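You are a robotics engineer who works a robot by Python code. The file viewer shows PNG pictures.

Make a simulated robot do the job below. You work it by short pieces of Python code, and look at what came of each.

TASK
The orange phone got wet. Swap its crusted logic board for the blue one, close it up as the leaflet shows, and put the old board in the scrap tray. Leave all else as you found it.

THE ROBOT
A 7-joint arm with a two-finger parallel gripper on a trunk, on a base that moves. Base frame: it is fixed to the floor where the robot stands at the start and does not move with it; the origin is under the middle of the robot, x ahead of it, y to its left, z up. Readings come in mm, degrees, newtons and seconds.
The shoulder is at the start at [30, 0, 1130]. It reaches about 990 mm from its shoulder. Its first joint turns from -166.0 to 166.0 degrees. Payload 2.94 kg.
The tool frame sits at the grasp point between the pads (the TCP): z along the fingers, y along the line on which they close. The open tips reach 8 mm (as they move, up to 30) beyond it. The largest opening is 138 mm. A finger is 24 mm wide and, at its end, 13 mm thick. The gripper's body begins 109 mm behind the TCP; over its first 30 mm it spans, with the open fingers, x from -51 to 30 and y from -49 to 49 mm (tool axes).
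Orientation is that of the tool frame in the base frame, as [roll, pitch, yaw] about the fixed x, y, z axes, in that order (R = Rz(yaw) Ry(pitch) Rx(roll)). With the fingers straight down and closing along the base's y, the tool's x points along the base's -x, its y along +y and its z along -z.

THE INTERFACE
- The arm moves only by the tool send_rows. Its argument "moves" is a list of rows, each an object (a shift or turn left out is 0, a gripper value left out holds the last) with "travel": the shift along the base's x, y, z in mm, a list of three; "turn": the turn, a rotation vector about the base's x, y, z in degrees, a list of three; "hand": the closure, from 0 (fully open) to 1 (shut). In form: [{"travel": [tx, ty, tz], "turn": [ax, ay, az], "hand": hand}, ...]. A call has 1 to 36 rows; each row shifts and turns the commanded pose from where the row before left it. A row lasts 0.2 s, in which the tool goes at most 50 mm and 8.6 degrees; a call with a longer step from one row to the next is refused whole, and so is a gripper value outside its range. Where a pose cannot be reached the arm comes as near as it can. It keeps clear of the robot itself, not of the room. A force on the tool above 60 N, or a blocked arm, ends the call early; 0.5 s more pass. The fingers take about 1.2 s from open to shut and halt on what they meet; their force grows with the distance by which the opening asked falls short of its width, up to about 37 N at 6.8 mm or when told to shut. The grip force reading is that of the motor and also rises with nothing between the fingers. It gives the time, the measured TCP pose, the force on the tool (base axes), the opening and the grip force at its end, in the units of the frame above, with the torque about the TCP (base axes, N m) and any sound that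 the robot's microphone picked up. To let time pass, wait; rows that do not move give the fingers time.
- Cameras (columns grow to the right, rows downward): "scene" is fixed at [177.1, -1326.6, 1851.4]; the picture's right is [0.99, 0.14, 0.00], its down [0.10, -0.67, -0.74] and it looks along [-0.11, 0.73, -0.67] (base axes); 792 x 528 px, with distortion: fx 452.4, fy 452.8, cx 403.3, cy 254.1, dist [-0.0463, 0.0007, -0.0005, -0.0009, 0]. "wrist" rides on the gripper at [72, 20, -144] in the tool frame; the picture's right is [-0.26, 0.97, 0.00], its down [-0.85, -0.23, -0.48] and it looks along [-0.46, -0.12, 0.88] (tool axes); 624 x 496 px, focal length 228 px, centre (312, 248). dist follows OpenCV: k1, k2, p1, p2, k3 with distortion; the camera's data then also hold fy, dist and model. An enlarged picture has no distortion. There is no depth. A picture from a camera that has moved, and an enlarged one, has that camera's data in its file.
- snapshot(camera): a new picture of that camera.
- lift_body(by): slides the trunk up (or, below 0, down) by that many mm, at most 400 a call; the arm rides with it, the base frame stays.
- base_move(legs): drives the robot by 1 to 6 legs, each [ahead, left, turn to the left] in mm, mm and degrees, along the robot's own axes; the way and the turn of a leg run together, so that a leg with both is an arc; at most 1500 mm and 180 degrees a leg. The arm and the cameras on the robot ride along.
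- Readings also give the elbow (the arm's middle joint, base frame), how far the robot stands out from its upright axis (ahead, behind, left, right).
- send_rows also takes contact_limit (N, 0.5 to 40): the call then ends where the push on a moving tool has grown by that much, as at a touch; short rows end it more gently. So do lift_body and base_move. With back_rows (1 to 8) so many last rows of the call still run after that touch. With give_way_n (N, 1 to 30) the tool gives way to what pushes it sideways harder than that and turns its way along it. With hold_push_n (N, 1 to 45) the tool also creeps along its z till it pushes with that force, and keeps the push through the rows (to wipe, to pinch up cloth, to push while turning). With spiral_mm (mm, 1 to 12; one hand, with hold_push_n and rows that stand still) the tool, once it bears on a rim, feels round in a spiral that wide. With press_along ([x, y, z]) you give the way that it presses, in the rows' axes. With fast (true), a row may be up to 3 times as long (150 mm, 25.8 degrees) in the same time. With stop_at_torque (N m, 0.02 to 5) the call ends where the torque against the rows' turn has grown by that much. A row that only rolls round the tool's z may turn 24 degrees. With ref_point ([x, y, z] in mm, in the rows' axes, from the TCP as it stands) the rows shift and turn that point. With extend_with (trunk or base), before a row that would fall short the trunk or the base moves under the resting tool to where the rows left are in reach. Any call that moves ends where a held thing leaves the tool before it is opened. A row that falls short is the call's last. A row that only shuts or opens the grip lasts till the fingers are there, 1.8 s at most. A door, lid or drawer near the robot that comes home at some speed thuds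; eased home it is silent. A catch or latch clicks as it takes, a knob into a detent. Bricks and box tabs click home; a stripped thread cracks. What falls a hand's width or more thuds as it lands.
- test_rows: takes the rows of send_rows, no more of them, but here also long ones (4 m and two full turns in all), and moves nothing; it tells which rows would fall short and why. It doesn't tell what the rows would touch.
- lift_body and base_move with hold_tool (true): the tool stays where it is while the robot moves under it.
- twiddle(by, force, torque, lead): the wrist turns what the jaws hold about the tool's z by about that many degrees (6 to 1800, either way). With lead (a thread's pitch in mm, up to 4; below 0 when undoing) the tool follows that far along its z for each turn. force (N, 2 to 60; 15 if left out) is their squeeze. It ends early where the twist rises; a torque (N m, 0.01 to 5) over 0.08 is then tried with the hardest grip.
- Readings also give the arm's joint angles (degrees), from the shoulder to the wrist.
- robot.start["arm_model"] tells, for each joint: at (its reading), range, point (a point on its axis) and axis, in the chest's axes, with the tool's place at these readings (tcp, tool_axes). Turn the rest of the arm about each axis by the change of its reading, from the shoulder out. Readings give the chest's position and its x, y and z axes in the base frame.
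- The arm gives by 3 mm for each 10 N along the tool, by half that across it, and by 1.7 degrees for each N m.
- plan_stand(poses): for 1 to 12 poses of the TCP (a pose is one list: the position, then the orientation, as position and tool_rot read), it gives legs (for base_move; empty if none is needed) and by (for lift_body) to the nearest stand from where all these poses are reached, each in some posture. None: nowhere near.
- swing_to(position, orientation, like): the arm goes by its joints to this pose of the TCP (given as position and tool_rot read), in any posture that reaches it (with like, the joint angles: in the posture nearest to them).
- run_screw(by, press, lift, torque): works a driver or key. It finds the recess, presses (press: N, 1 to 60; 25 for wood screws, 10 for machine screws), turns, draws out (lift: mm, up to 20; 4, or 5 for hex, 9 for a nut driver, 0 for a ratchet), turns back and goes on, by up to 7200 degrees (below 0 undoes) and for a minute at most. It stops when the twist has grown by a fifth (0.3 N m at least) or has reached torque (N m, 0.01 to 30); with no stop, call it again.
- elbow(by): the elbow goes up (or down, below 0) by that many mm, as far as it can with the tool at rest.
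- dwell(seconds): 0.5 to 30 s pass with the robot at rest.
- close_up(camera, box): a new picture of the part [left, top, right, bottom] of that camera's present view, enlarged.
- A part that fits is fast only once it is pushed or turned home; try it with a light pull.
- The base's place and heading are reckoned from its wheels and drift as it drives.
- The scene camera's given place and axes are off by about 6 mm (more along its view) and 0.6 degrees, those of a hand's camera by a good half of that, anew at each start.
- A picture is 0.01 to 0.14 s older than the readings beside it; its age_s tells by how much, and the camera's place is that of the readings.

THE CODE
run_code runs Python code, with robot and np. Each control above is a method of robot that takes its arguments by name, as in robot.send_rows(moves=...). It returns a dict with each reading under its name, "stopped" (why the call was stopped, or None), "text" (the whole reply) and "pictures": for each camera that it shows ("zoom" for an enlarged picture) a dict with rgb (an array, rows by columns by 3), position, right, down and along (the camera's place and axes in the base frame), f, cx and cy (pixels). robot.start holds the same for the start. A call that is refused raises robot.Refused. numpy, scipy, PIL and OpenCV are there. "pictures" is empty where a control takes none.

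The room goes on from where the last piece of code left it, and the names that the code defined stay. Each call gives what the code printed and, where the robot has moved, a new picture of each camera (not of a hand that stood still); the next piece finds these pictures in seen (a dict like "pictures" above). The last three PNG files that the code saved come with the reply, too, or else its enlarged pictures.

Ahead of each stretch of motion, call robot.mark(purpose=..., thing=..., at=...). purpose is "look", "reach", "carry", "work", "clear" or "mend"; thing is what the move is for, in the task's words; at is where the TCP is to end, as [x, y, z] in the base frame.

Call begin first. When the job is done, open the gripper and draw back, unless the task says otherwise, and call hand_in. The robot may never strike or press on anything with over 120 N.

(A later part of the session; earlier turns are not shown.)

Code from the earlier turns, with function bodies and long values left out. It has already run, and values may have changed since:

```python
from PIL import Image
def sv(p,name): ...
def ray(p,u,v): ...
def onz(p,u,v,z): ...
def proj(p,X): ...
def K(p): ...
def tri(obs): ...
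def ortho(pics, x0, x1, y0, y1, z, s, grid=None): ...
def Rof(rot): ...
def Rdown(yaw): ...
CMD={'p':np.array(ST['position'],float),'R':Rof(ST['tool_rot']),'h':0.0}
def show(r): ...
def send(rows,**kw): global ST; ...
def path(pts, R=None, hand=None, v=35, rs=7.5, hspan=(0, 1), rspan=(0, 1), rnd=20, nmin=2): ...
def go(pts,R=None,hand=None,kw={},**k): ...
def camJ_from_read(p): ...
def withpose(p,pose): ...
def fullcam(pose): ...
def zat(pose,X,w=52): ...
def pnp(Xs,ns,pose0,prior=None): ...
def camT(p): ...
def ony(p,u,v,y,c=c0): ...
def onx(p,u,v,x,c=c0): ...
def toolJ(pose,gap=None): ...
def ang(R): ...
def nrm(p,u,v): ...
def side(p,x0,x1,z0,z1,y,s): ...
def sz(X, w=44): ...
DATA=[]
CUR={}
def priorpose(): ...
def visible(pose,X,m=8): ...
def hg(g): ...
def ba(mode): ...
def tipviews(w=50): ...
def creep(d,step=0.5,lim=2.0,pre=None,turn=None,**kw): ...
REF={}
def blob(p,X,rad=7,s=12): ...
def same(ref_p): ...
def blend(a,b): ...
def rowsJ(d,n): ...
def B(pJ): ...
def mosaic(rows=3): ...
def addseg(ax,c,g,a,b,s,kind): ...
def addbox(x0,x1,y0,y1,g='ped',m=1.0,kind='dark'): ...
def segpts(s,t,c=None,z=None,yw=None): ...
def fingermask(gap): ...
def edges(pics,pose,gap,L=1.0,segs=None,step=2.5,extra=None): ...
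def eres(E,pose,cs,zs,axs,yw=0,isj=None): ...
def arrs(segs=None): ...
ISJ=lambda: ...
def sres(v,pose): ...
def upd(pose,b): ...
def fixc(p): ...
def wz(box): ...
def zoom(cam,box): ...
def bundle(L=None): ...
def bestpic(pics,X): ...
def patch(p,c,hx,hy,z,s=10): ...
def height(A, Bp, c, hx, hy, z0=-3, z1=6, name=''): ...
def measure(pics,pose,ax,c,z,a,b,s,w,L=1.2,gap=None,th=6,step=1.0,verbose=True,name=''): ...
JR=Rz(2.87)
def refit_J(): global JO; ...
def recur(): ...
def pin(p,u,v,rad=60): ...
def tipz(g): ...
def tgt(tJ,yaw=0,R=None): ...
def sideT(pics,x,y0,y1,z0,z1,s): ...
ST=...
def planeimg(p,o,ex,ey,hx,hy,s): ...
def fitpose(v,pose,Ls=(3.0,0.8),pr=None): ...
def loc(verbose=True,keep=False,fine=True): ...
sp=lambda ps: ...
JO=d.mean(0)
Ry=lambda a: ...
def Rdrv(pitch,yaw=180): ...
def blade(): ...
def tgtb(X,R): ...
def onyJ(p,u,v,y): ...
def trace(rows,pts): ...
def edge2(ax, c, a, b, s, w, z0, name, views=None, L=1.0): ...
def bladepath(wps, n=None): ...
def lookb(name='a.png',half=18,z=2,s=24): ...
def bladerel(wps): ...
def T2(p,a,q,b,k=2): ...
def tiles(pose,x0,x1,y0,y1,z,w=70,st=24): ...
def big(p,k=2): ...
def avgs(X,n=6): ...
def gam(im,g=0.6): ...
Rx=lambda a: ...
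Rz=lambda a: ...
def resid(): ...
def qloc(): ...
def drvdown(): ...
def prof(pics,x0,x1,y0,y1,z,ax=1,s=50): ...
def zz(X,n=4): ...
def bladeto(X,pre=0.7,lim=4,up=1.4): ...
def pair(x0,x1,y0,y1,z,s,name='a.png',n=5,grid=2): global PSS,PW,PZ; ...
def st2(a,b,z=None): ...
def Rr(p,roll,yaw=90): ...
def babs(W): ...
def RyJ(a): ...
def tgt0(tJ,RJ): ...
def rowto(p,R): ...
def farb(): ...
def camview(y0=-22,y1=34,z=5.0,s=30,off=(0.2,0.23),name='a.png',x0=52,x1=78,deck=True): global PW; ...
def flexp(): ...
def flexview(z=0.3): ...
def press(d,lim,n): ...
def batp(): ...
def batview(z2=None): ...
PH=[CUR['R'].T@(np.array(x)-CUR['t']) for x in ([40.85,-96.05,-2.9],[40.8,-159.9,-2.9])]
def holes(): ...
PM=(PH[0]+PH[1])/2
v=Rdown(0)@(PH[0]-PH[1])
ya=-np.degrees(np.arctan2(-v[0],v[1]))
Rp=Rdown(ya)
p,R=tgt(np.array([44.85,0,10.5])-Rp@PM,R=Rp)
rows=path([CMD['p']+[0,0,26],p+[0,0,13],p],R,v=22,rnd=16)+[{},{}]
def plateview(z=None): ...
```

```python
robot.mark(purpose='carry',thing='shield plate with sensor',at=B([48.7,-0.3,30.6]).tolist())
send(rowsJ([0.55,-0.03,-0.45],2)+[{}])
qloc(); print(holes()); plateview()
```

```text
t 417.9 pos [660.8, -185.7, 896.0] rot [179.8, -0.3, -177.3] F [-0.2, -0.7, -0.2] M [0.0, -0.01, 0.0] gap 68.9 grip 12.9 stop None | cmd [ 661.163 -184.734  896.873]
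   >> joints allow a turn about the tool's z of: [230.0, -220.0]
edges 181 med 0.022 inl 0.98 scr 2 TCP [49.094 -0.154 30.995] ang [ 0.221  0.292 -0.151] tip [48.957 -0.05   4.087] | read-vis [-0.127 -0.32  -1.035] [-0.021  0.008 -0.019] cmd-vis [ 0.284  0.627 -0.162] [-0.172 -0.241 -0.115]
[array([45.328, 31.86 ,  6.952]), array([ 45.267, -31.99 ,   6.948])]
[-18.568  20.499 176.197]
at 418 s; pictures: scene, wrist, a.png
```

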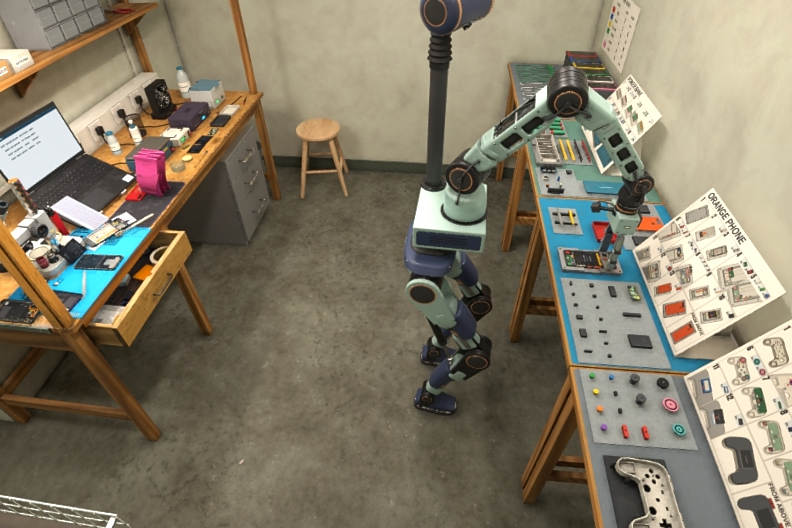

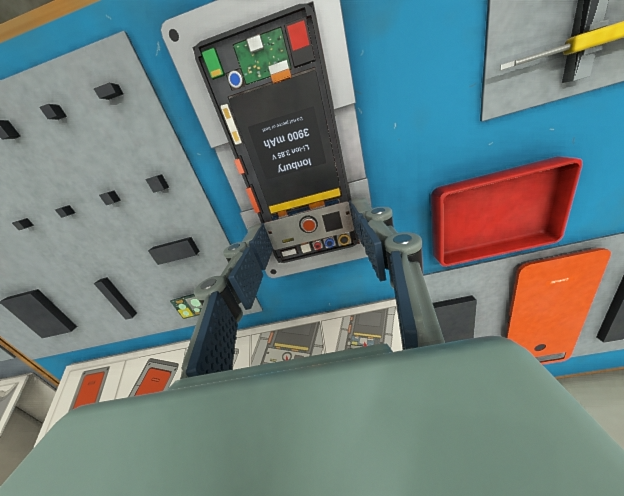

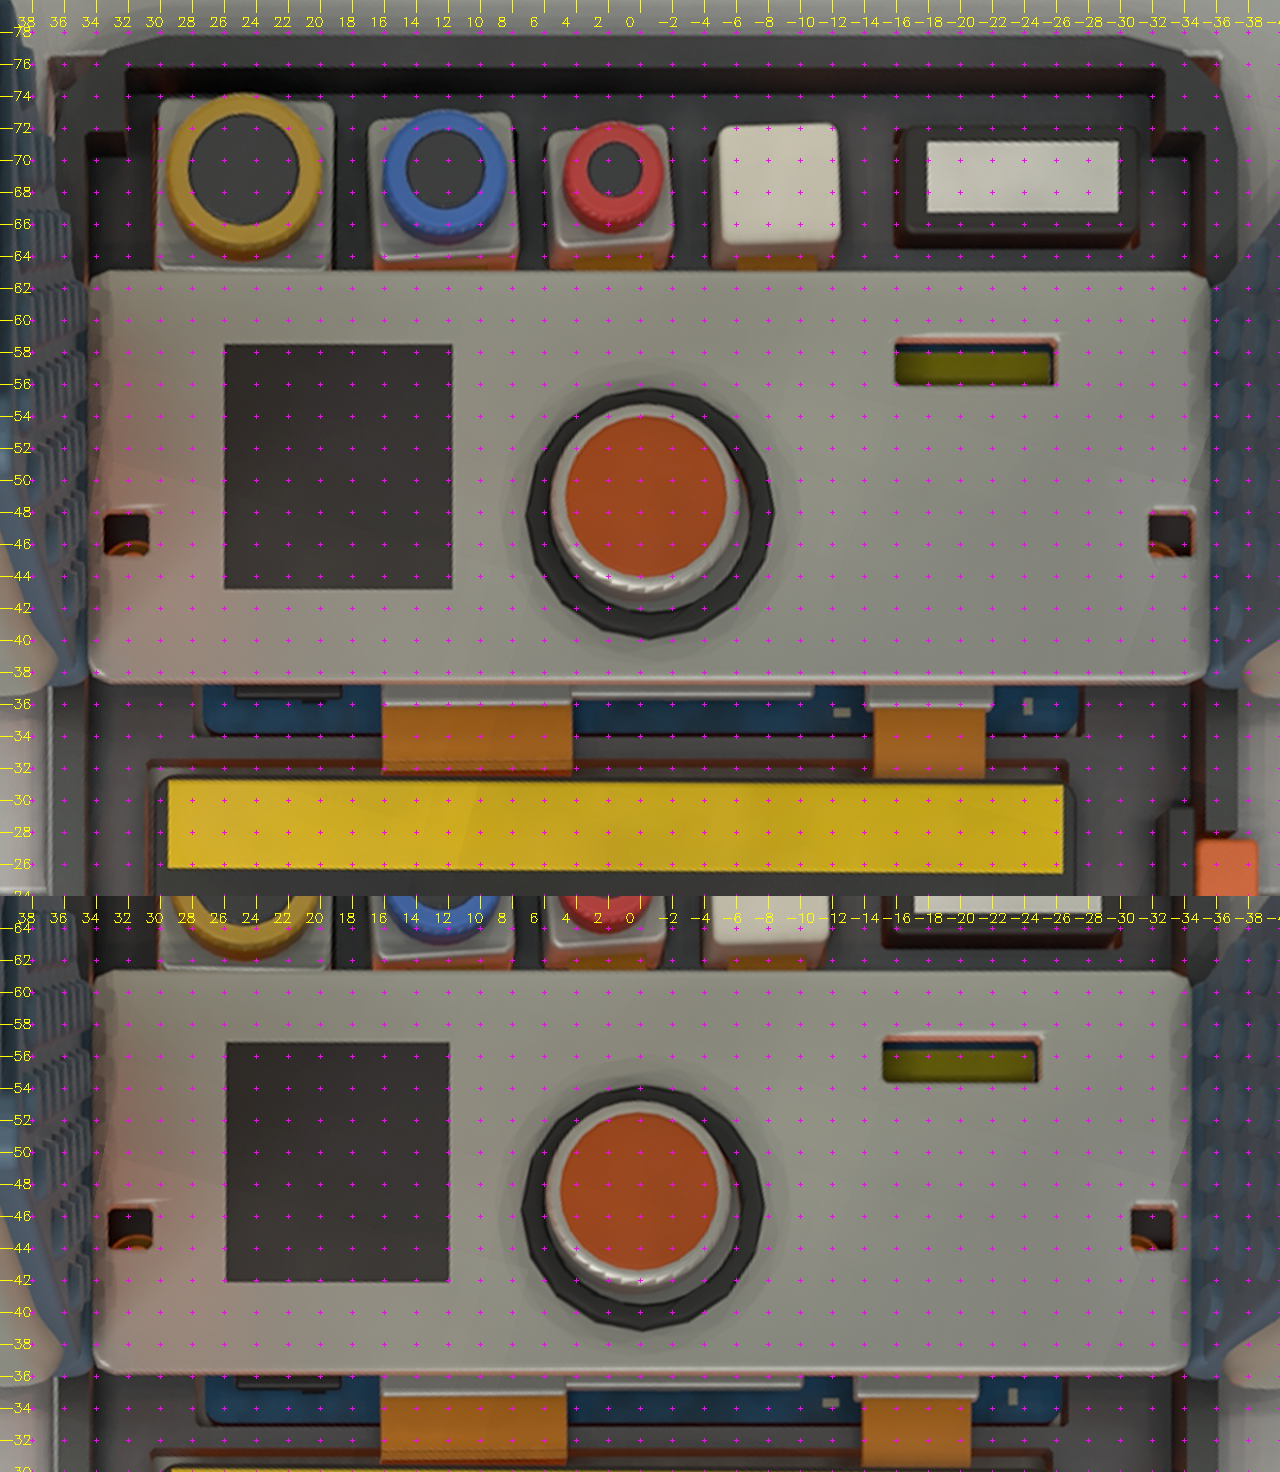

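```python
send(rowsJ([-0.22,-0.12,-0.4],2)+[{}])
qloc(); print(holes()); plateview()
```

```text
t 418.6 pos [661.6, -185.3, 896.2] rot [179.8, -0.2, -177.3] F [0.9, 0.1, 0.6] M [-0.03, -0.02, -0.02] gap 68.9 grip 12.7 stop None | cmd [ 660.949 -184.865  896.473]
   >> joints allow a turn about the tool's z of: [230.0, -220.0]
edges 181 med 0.021 inl 0.98 scr 2 TCP [49.019  0.854 30.972] ang [ 0.222  0.287 -0.157] tip [48.884  0.958  4.064] | read-vis [ 0.768 -0.968 -0.812] [-0.022 -0.087 -0.013] cmd-vis [ 0.14  -0.501 -0.539] [-0.172 -0.236 -0.109]
[array([45.258, 32.868,  6.929]), array([ 45.19 , -30.982,   6.924])]
[-18.655  21.513 176.168]
at 419 s; pictures: scene, wrist, a.png
```

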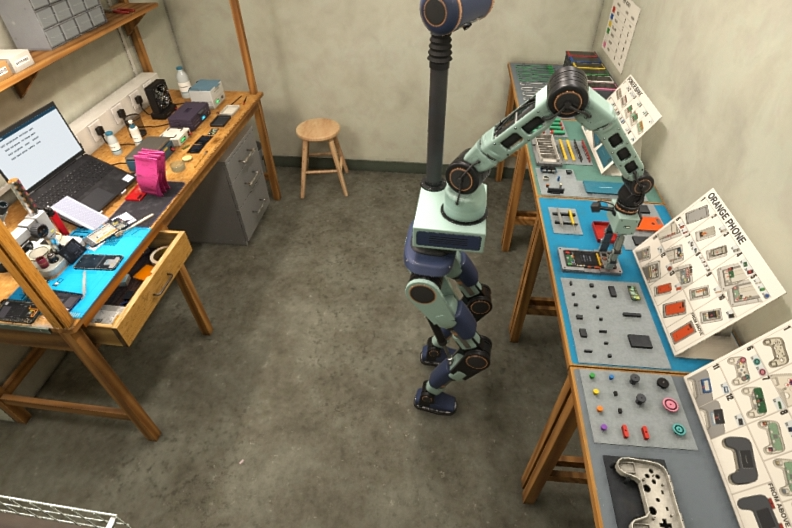

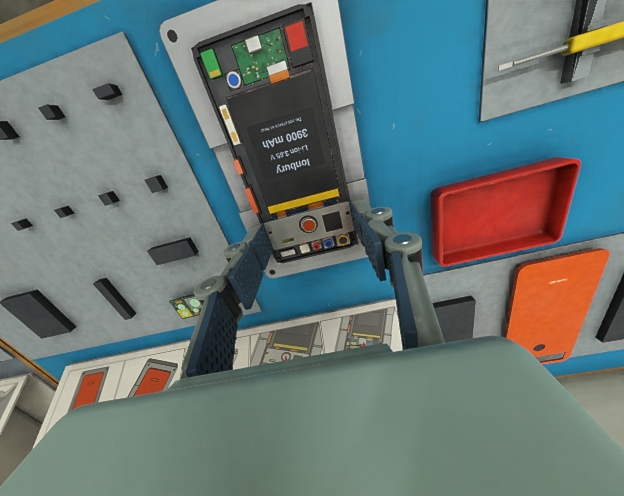

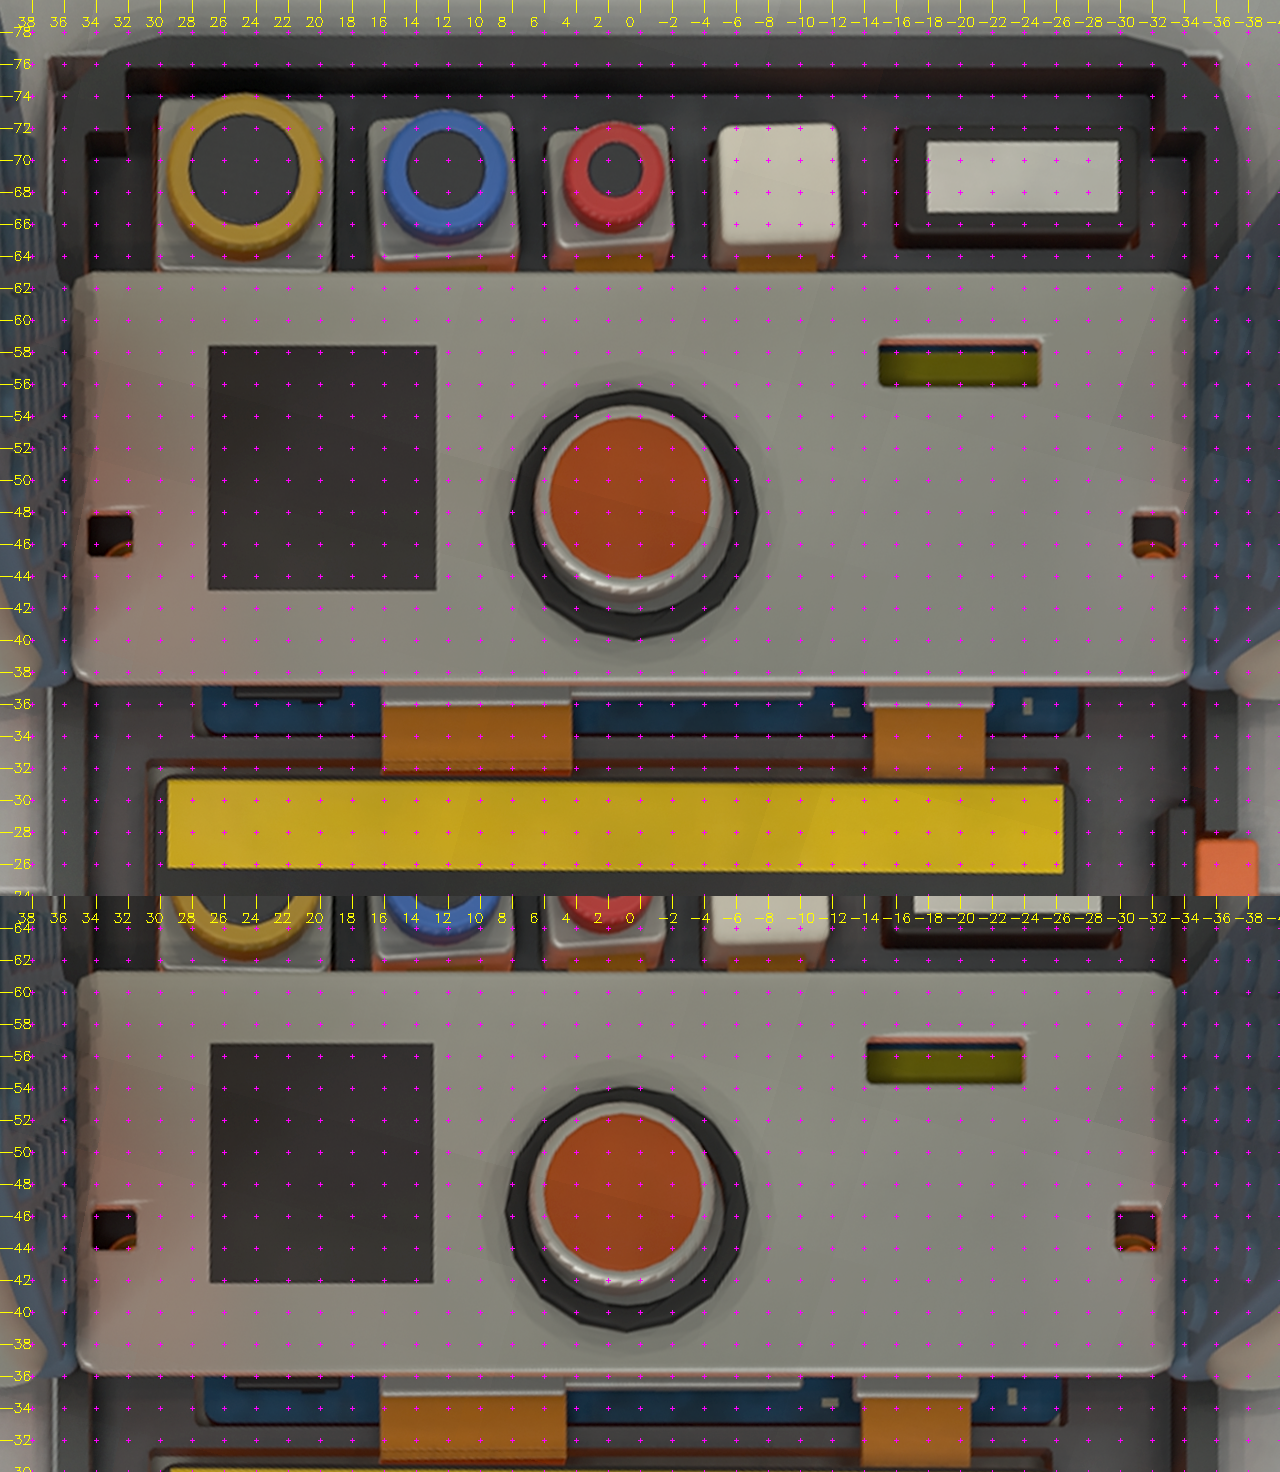

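```python
prev=None
for d in DATA[-70:]:
    t,R,tip=toolJ(d['pose'])
    c=JR.T@(d['cmd']-JO)
    if prev is not None and np.allclose(c,prev[0]) and np.allclose(t,prev[1],atol=0.03): continue
    print('cmd',np.round(c,2),'dcmd',None if prev is None else np.round(c-prev[0],2),'dvis',None if prev is None else np.round(t-prev[1],2),'c-v',np.round(c-t,2))
    prev=(c,t)
```

```text
cmd [  -9.53 -253.09   18.87] dcmd None dvis None c-v [-0.85 -1.51 -0.87]
cmd [ -73.24 -293.77   22.65] dcmd [-63.71 -40.68   3.78] dvis [-63.78 -40.24   3.14] c-v [-0.78 -1.95 -0.23]
cmd [ -73.24 -293.77   20.05] dcmd [ 0.   0.  -2.6] dvis [ 0.35  0.43 -1.81] c-v [-1.13 -2.39 -1.02]
cmd [ -89.98 -294.61   30.  ] dcmd [-16.74  -0.84   9.95] dvis [-17.04  -2.     9.18] c-v [-0.83 -1.23 -0.25]
cmd [ -90.07 -294.23   21.17] dcmd [-0.09  0.38 -8.83] dvis [-0.42 -0.47 -8.61] c-v [-0.5  -0.38 -0.47]
cmd [ -89.92 -293.53   21.17] dcmd [0.15 0.7  0.  ] dvis [-0.12  0.97  0.08] c-v [-0.23 -0.65 -0.55]
cmd [28.64 -1.25 39.77] dcmd [118.56 292.28  18.6 ] dvis [117.91 292.82  19.06] c-v [ 0.43 -1.19 -1.01]
cmd [35.89 -1.12 32.46] dcmd [ 7.25  0.13 -7.31] dvis [ 7.05  0.45 -7.68] c-v [ 0.62 -1.51 -0.64]
cmd [41.59 -1.42 31.46] dcmd [ 5.7 -0.3 -1. ] dvis [ 4.94 -0.88 -1.07] c-v [ 1.39 -0.93 -0.57]
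cmd [42.59 -0.72 31.51] dcmd [1.   0.7  0.05] dvis [1.34 0.01 0.06] c-v [ 1.04 -0.24 -0.58]
cmd [42.59 -0.72 31.51] dcmd [0. 0. 0.] dvis [0.25 0.04 0.03] c-v [ 0.79 -0.28 -0.61]
cmd [-26.51  -6.24  35.79] dcmd [-69.1   -5.52   4.28] dvis [-69.18  -4.37   3.92] c-v [ 0.87 -1.43 -0.25]
cmd [-27.73  -7.38  27.25] dcmd [-1.22 -1.14 -8.54] dvis [-0.68 -1.47 -8.3 ] c-v [ 0.33 -1.1  -0.48]
cmd [-27.73  -7.38  27.25] dcmd [0. 0. 0.] dvis [-0.02  0.01 -0.03] c-v [ 0.35 -1.11 -0.45]
cmd [-17.17  -2.13  60.66] dcmd [10.56  5.25 33.41] dvis [ 9.42  4.99 32.4 ] c-v [ 1.5  -0.85  0.56]
cmd [ 4.01 -0.42 61.56] dcmd [21.18  1.71  0.9 ] dvis [21.78  0.6   1.2 ] c-v [0.91 0.25 0.26]
cmd [11.27  2.85 64.56] dcmd [7.26 3.28 3.  ] dvis [6.64 2.78 3.45] c-v [ 1.52  0.75 -0.19]
cmd [16.74  3.28 61.16] dcmd [ 5.47  0.43 -3.4 ] dvis [ 5.3   0.75 -3.62] c-v [1.69 0.42 0.03]
cmd [20.19  2.77 60.86] dcmd [ 3.45 -0.51 -0.3 ] dvis [ 3.08 -0.54  0.44] c-v [ 2.06  0.45 -0.71]
cmd [17.08 12.64 60.46] dcmd [-3.11  9.87 -0.4 ] dvis [-1.68 10.03 -0.52] c-v [ 0.63  0.29 -0.59]
cmd [17.53 25.53 59.96] dcmd [ 0.45 12.89 -0.5 ] dvis [-0.69 12.87 -0.07] c-v [ 1.77  0.32 -1.02]
cmd [ 28.98 -35.7   68.07] dcmd [ 11.44 -61.23   8.11] dvis [ 12.18 -61.84   7.15] c-v [ 1.04  0.93 -0.07]
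cmd [ 23.17 -27.04  66.89] dcmd [-5.81  8.66 -1.18] dvis [-6.09  9.23 -1.02] c-v [ 1.32  0.35 -0.22]
cmd [ 18.08 -16.12  65.29] dcmd [-5.09 10.92 -1.6 ] dvis [-5.67 11.72 -0.39] c-v [ 1.9  -0.45 -1.43]
cmd [ 19.14 -16.91  63.29] dcmd [ 1.06 -0.79 -2.  ] dvis [ 1.59 -1.84 -2.77] c-v [ 1.38  0.61 -0.65]
cmd [20.66 -7.97 60.46] dcmd [ 1.52  8.95 -2.83] dvis [ 1.28  9.48 -2.27] c-v [ 1.61  0.08 -1.22]
cmd [-20.1  213.05  32.19] dcmd [-40.76 221.01 -28.27] dvis [-39.19 221.91 -29.12] c-v [ 0.04 -0.82 -0.36]
cmd [-20.   213.65  27.06] dcmd [ 0.11  0.6  -5.13] dvis [-0.52  0.38 -4.95] c-v [ 0.67 -0.6  -0.54]
cmd [-19.47 212.22  27.26] dcmd [ 0.53 -1.43  0.2 ] dvis [ 0.77 -0.68 -0.31] c-v [ 0.43 -1.35 -0.03]
cmd [-19.47 212.22  26.06] dcmd [ 0.   0.  -1.2] dvis [-0.01  0.   -0.97] c-v [ 0.44 -1.36 -0.26]
cmd [-19.47 212.22  23.66] dcmd [ 0.   0.  -2.4] dvis [ 0.16  0.08 -1.7 ] c-v [ 0.27 -1.44 -0.96]
cmd [ 115.9  -215.3    33.06] dcmd [ 135.37 -427.52    9.4 ] dvis [ 136.11 -428.26    8.21] c-v [-0.47 -0.7   0.23]
cmd [ 116.43 -213.3    23.43] dcmd [ 0.53  2.   -9.63] dvis [ 0.48  1.96 -8.22] c-v [-0.42 -0.66 -1.18]
cmd [ 116.43 -213.5    22.98] dcmd [-0.   -0.2  -0.45] dvis [0.04 0.04 0.16] c-v [-0.46 -0.9  -1.79]
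cmd [30.09  8.42 33.29] dcmd [-86.33 221.92  10.32] dvis [-87.14 222.53   8.38] c-v [ 0.35 -1.51  0.15]
cmd [30.6   8.46 28.27] dcmd [ 0.5   0.05 -5.03] dvis [ 0.72 -0.04 -3.88] c-v [ 0.13 -1.42 -0.99]
cmd [30.5   8.46 26.47] dcmd [-0.1 -0.  -1.8] dvis [ 0.07 -0.02 -1.75] c-v [-0.05 -1.41 -1.04]
cmd [30.5   8.46 26.47] dcmd [0. 0. 0.] dvis [0.02 0.25 0.55] c-v [-0.07 -1.65 -1.59]
cmd [-7.87 11.25 29.08] dcmd [-38.37   2.79   2.62] dvis [-38.59   3.19   1.12] c-v [ 0.15 -2.06 -0.1 ]
cmd [-6.67 12.23 26.26] dcmd [ 1.21  0.98 -2.82] dvis [ 0.26 -0.32 -2.97] c-v [ 1.1  -0.76  0.05]
cmd [  76.9 -311.4   29.4] dcmd [  83.57 -323.63    3.14] dvis [  84.24 -323.68    1.51] c-v [ 0.43 -0.71  1.69]
cmd [  78.03 -311.61   23.99] dcmd [ 1.13 -0.21 -5.41] dvis [ 1.13 -0.04 -4.45] c-v [ 0.42 -0.89  0.72]
cmd [  78.03 -311.61   22.79] dcmd [ 0.   0.  -1.2] dvis [ 0.08 -0.5  -1.4 ] c-v [ 0.34 -0.38  0.92]
cmd [  78.03 -311.61   22.79] dcmd [0. 0. 0.] dvis [ 0.04 -0.02  0.12] c-v [ 0.3  -0.37  0.81]
cmd [-8.08  0.26 33.38] dcmd [-86.1  311.87  10.59] dvis [-87.09 311.67   9.64] c-v [ 1.29 -0.17  1.76]
cmd [-6.4   1.25 29.13] dcmd [ 1.68  0.99 -4.24] dvis [ 1.76  1.38 -3.56] c-v [ 1.21 -0.55  1.08]
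cmd [-6.5   0.85 27.63] dcmd [-0.1 -0.4 -1.5] dvis [-0.04 -0.81 -0.82] c-v [ 1.15 -0.15  0.4 ]
cmd [ 7.15 -7.15 35.72] dcmd [13.65 -8.    8.09] dvis [13.96 -7.97  7.58] c-v [ 0.83 -0.18  0.91]
cmd [ 7.79 -6.92 30.56] dcmd [ 0.64  0.23 -5.16] dvis [ 0.73  0.09 -3.97] c-v [ 0.75 -0.04 -0.29]
cmd [  45.05 -127.44   29.21] dcmd [  37.25 -120.52   -1.35] dvis [  37.4  -121.05   -2.26] c-v [0.6  0.48 0.62]
cmd [  44.9  -127.02   22.22] dcmd [-0.15  0.43 -6.99] dvis [ 0.02  0.9  -6.46] c-v [0.43 0.01 0.09]
cmd [  44.9  -127.42   21.57] dcmd [ 0.   -0.4  -0.65] dvis [ 0.14 -1.11 -1.04] c-v [0.29 0.72 0.48]
cmd [  44.9  -127.42   21.57] dcmd [0. 0. 0.] dvis [-0.01  0.08  0.06] c-v [0.3  0.64 0.42]
cmd [48.83  0.65 34.98] dcmd [  3.93 128.07  13.41] dvis [  4.02 127.95  13.2 ] c-v [0.21 0.77 0.64]
cmd [48.83  0.5  31.28] dcmd [-0.   -0.15 -3.7 ] dvis [-0.47 -0.18 -3.3 ] c-v [0.69 0.8  0.24]
cmd [49.38  0.47 30.83] dcmd [ 0.55 -0.03 -0.45] dvis [ 0.95  0.14 -0.05] c-v [ 0.28  0.63 -0.16]
cmd [49.16  0.35 30.43] dcmd [-0.22 -0.12 -0.4 ] dvis [-0.08  1.01 -0.02] c-v [ 0.14 -0.5  -0.54]
at 419 s; pictures: none, as the robot has not moved
```

```python
send(rowsJ([-0.3,-1.15,-0.3],2)+[{}])
qloc(); print(holes()); plateview()
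```

```text
t 419.3 pos [660.2, -186.0, 895.7] rot [179.8, -0.2, -177.3] F [0.2, 1.0, 1.0] M [-0.04, -0.05, 0.04] gap 68.9 grip 13.0 stop None | cmd [ 660.707 -186.028  896.173]
   >> joints allow a turn about the tool's z of: [230.0, -210.0]
edges 179 med 0.021 inl 0.98 scr 2 TCP [48.465 -0.99  30.572] ang [ 0.199  0.24  -0.14 ] tip [48.352 -0.896  3.664] | read-vis [-0.111  0.247 -0.912] [ 0.001 -0.04  -0.031] cmd-vis [ 0.394  0.193 -0.439] [-0.15  -0.189 -0.127]
[array([44.714, 31.013,  6.513]), array([ 44.666, -32.837,   6.533])]
[-19.334  19.705 175.704]
at 419 s; pictures: scene, wrist, a.png
```

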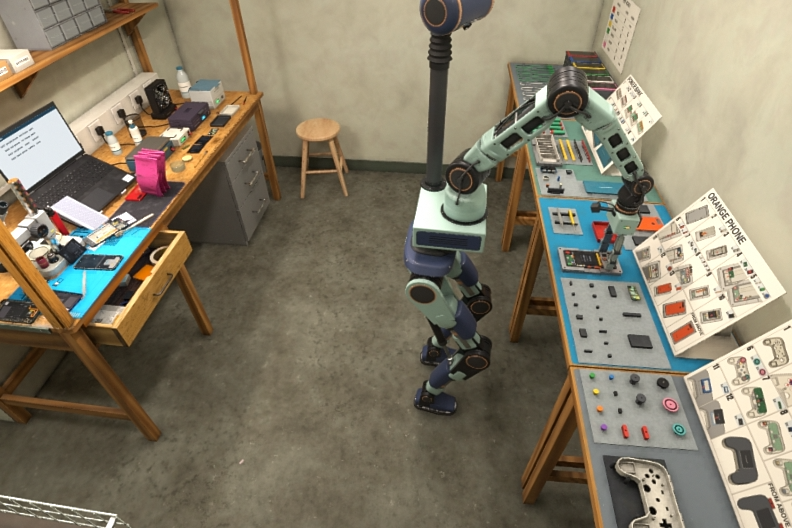

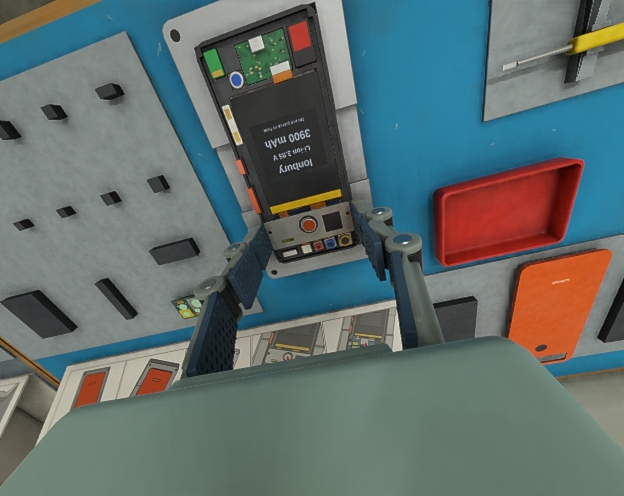

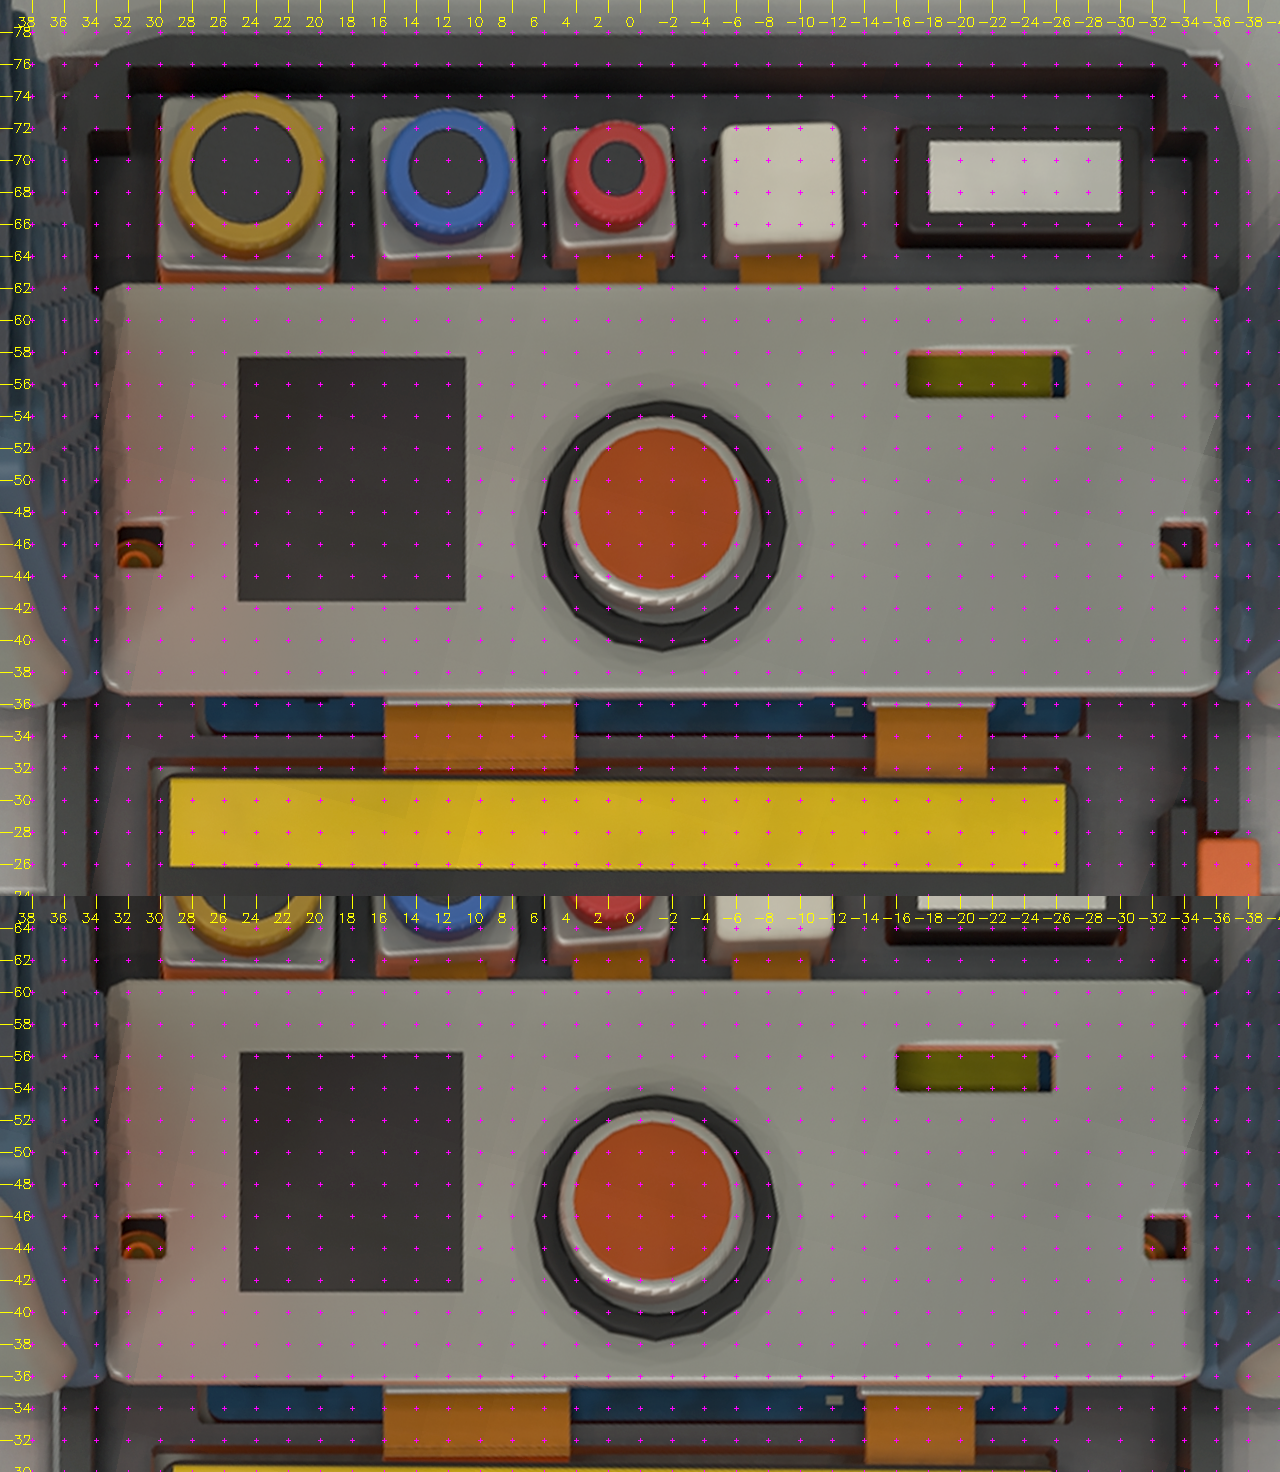

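```python
send(rowsJ([0.12,0.55,0.12],2)+[{}])
qloc(); print(holes()); plateview()
```

```text
t 420.0 pos [660.0, -185.6, 896.9] rot [179.8, -0.2, -177.3] F [0.0, 0.8, 0.8] M [-0.01, -0.02, -0.01] gap 68.9 grip 13.0 stop None | cmd [ 660.799 -185.473  896.293]
   >> joints allow a turn about the tool's z of: [230.0, -220.0]
edges 179 med 0.022 inl 0.99 scr 2 TCP [48.159 -0.397 30.657] ang [ 0.152  0.28  -0.163] tip [48.028 -0.325  3.749] | read-vis [0.015 0.063 0.203] [ 0.048 -0.08  -0.008] cmd-vis [ 0.82   0.15  -0.404] [-0.102 -0.229 -0.104]
[array([44.403, 31.588,  6.574]), array([ 44.33 , -32.262,   6.647])]
[-19.53   20.445 175.819]
at 420 s; pictures: scene, wrist, a.png
```

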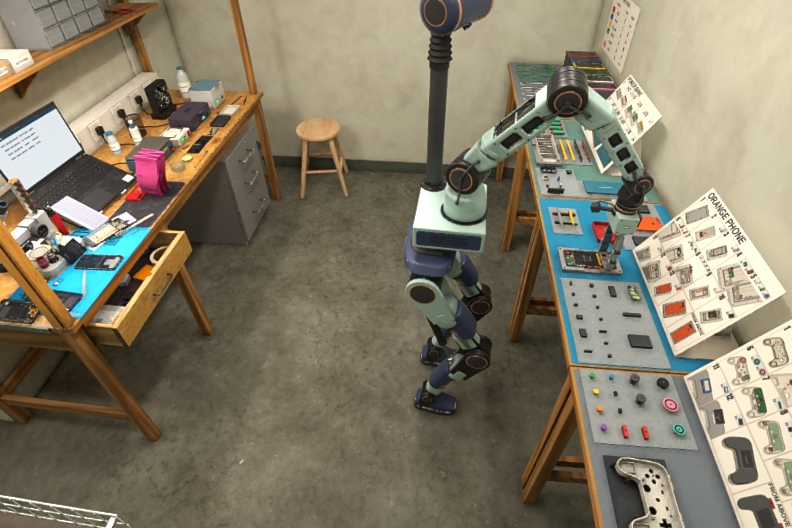

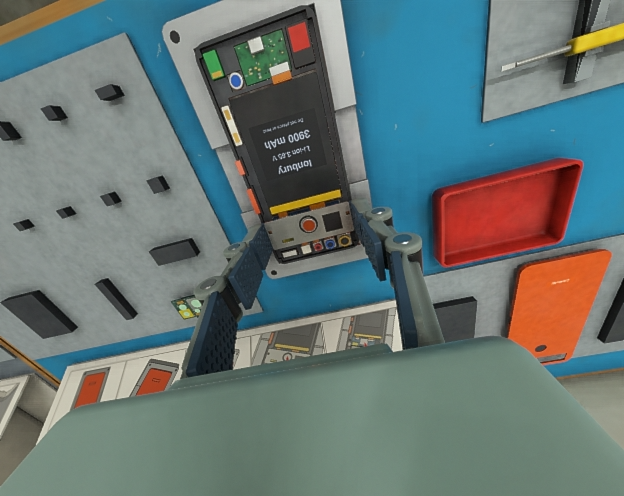

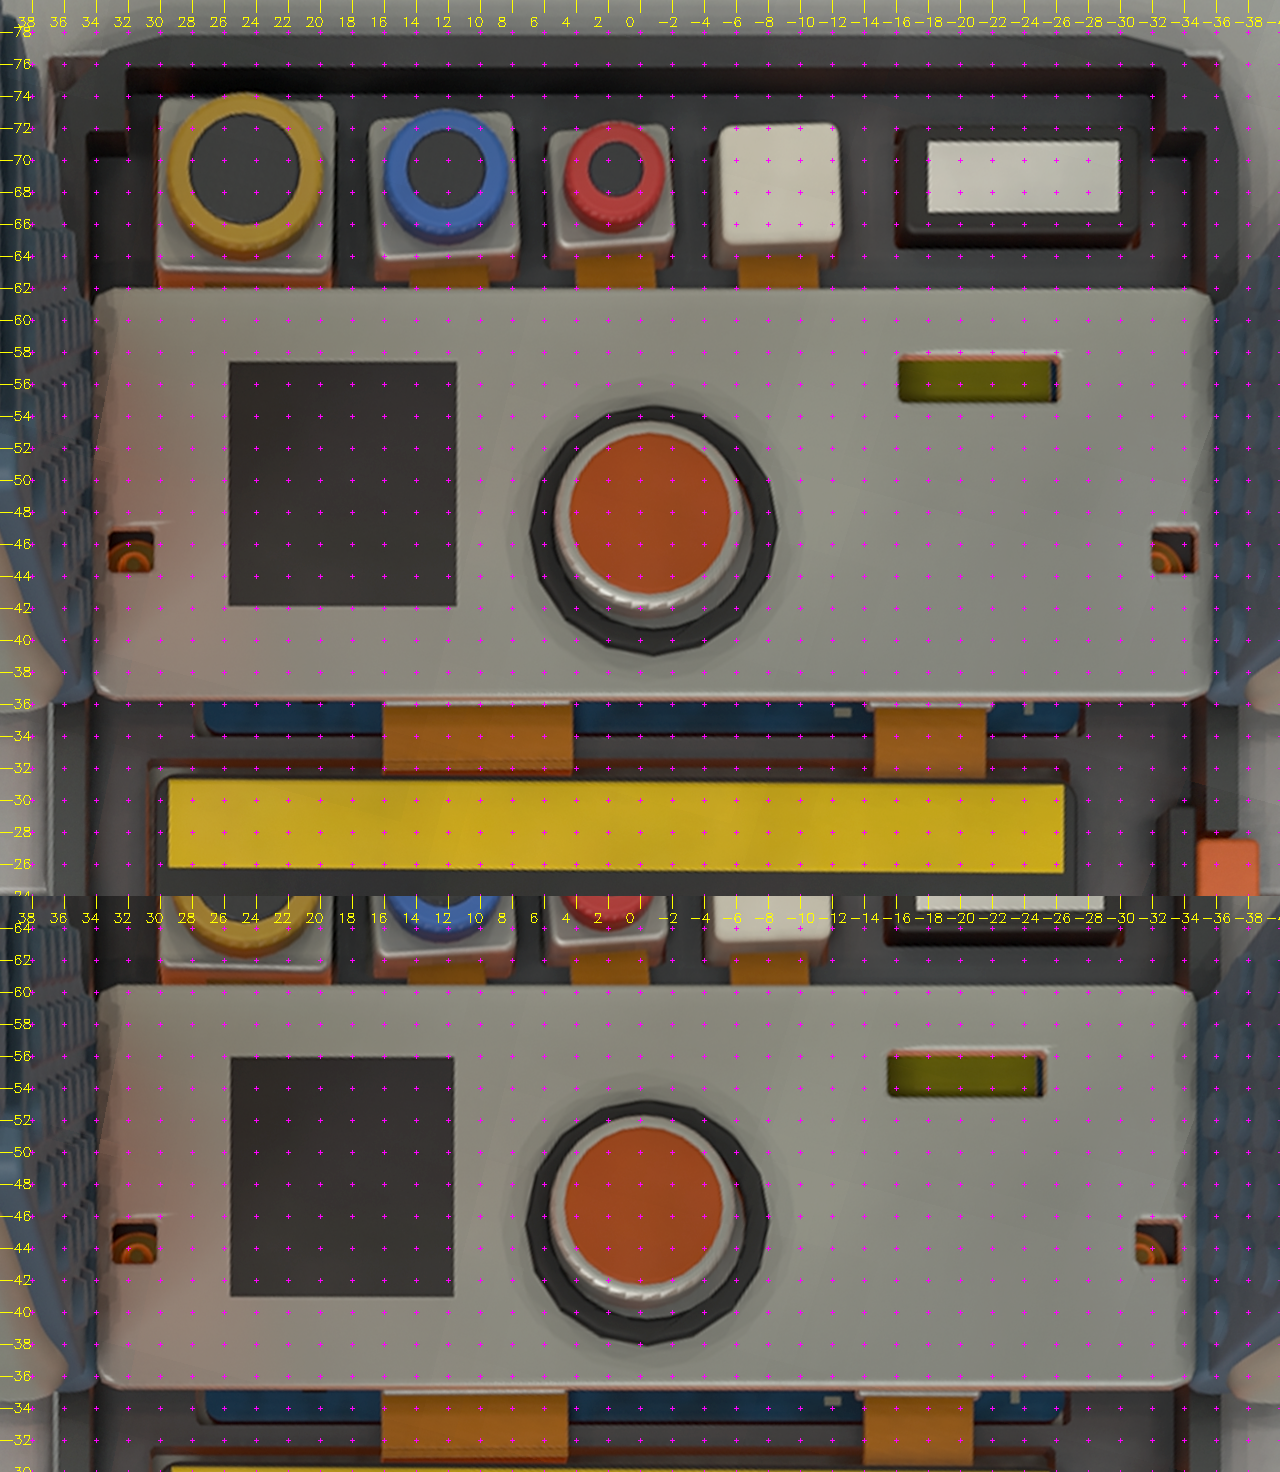

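```python
send([{'hand':hg(70)},{'hand':hg(73)},{'hand':hg(76)},{},{}])
qloc(); plateview(3.3)
```

```text
t 421.6 pos [659.9, -185.4, 896.8] rot [179.8, -0.2, -177.3] F [0.1, -0.2, 0.5] M [0.01, -0.02, 0.01] gap 75.8 grip 0.1 stop None | cmd [ 660.799 -185.473  896.293]
   >> mean force: [-0.21, 0.01, 0.2]
   >> joints allow a turn about the tool's z of: [230.0, -220.0]
edges 182 med 0.021 inl 0.99 scr 2 TCP [48.101 -0.272 30.617] ang [ 0.14   0.281 -0.163] tip [47.973 -0.209  4.582] | read-vis [-0.017  0.143  0.142] [ 0.061 -0.081 -0.007] cmd-vis [ 0.878  0.026 -0.365] [-0.09  -0.231 -0.103]
[-19.585  20.601 175.777]
at 422 s; pictures: scene, wrist, a.png
```

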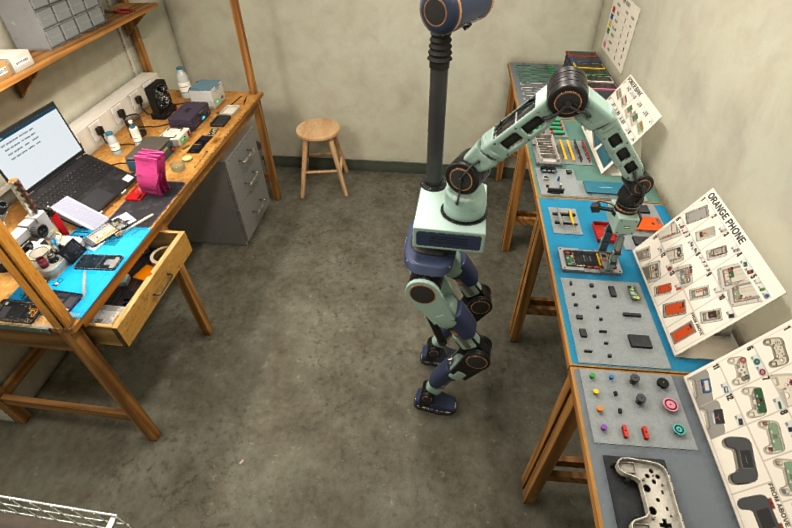

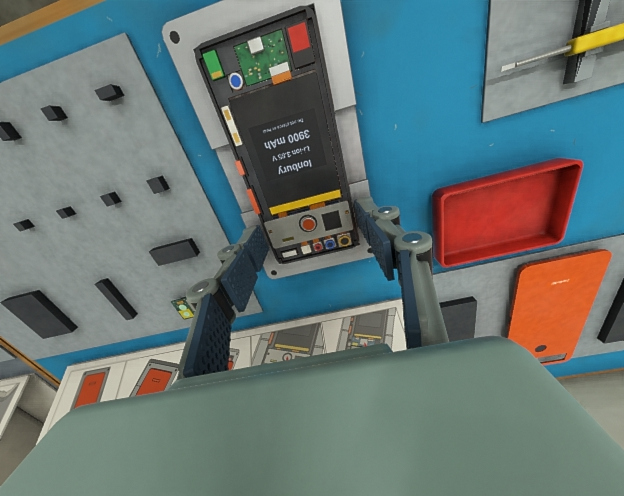

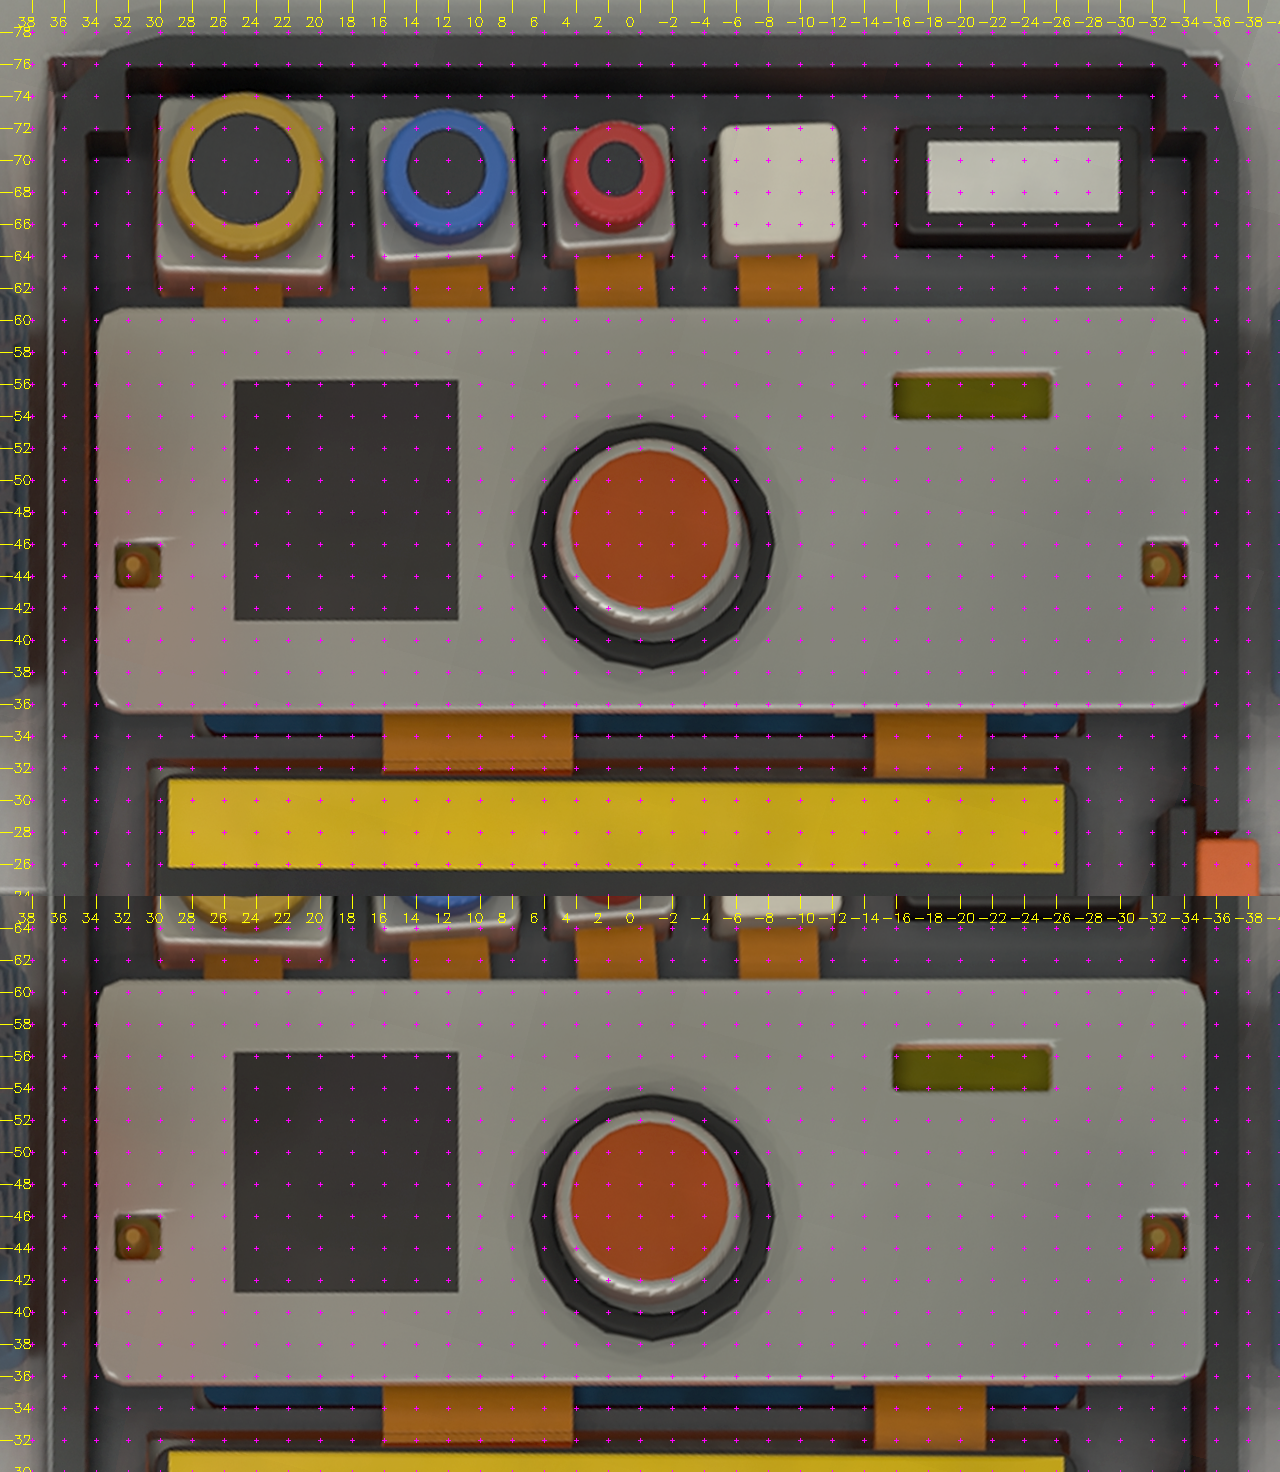

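```python
robot.mark(purpose='work',thing='shield plate',at=B([47.7,-0.3,30.6]).tolist())
p,R=tgt([47.6,-0.3,35.2],0)
rows=path([p],None,hg(30),v=3,hspan=(0.35,1),nmin=5)
send(rows+[{},{}])
qloc()
```

```text
t 423.4 pos [660.2, -186.7, 900.6] rot [179.8, -0.2, -177.3] F [0.3, 0.1, -0.1] M [0.0, 0.0, -0.03] gap 30.3 grip 0.0 stop None | cmd [ 660.3   -185.525  900.876]
   >> mean force: [0.4, 0.38, -0.08]
   >> joints allow a turn about the tool's z of: [230.0, -210.0]
edges 196 med 0.015 inl 0.99 scr 1 TCP [48.139 -1.146 34.804] ang [ 0.154  0.238 -0.171] tip [48.022 -1.07   6.592] | read-vis [ 0.18  -0.296 -0.244] [ 0.046 -0.038  0.   ] cmd-vis [0.339 0.872 0.032] [-0.105 -0.187 -0.095]
at 423 s; pictures: scene, wrist, 3213_zoom.png, 3214_zoom.png, 3215_zoom.png
```

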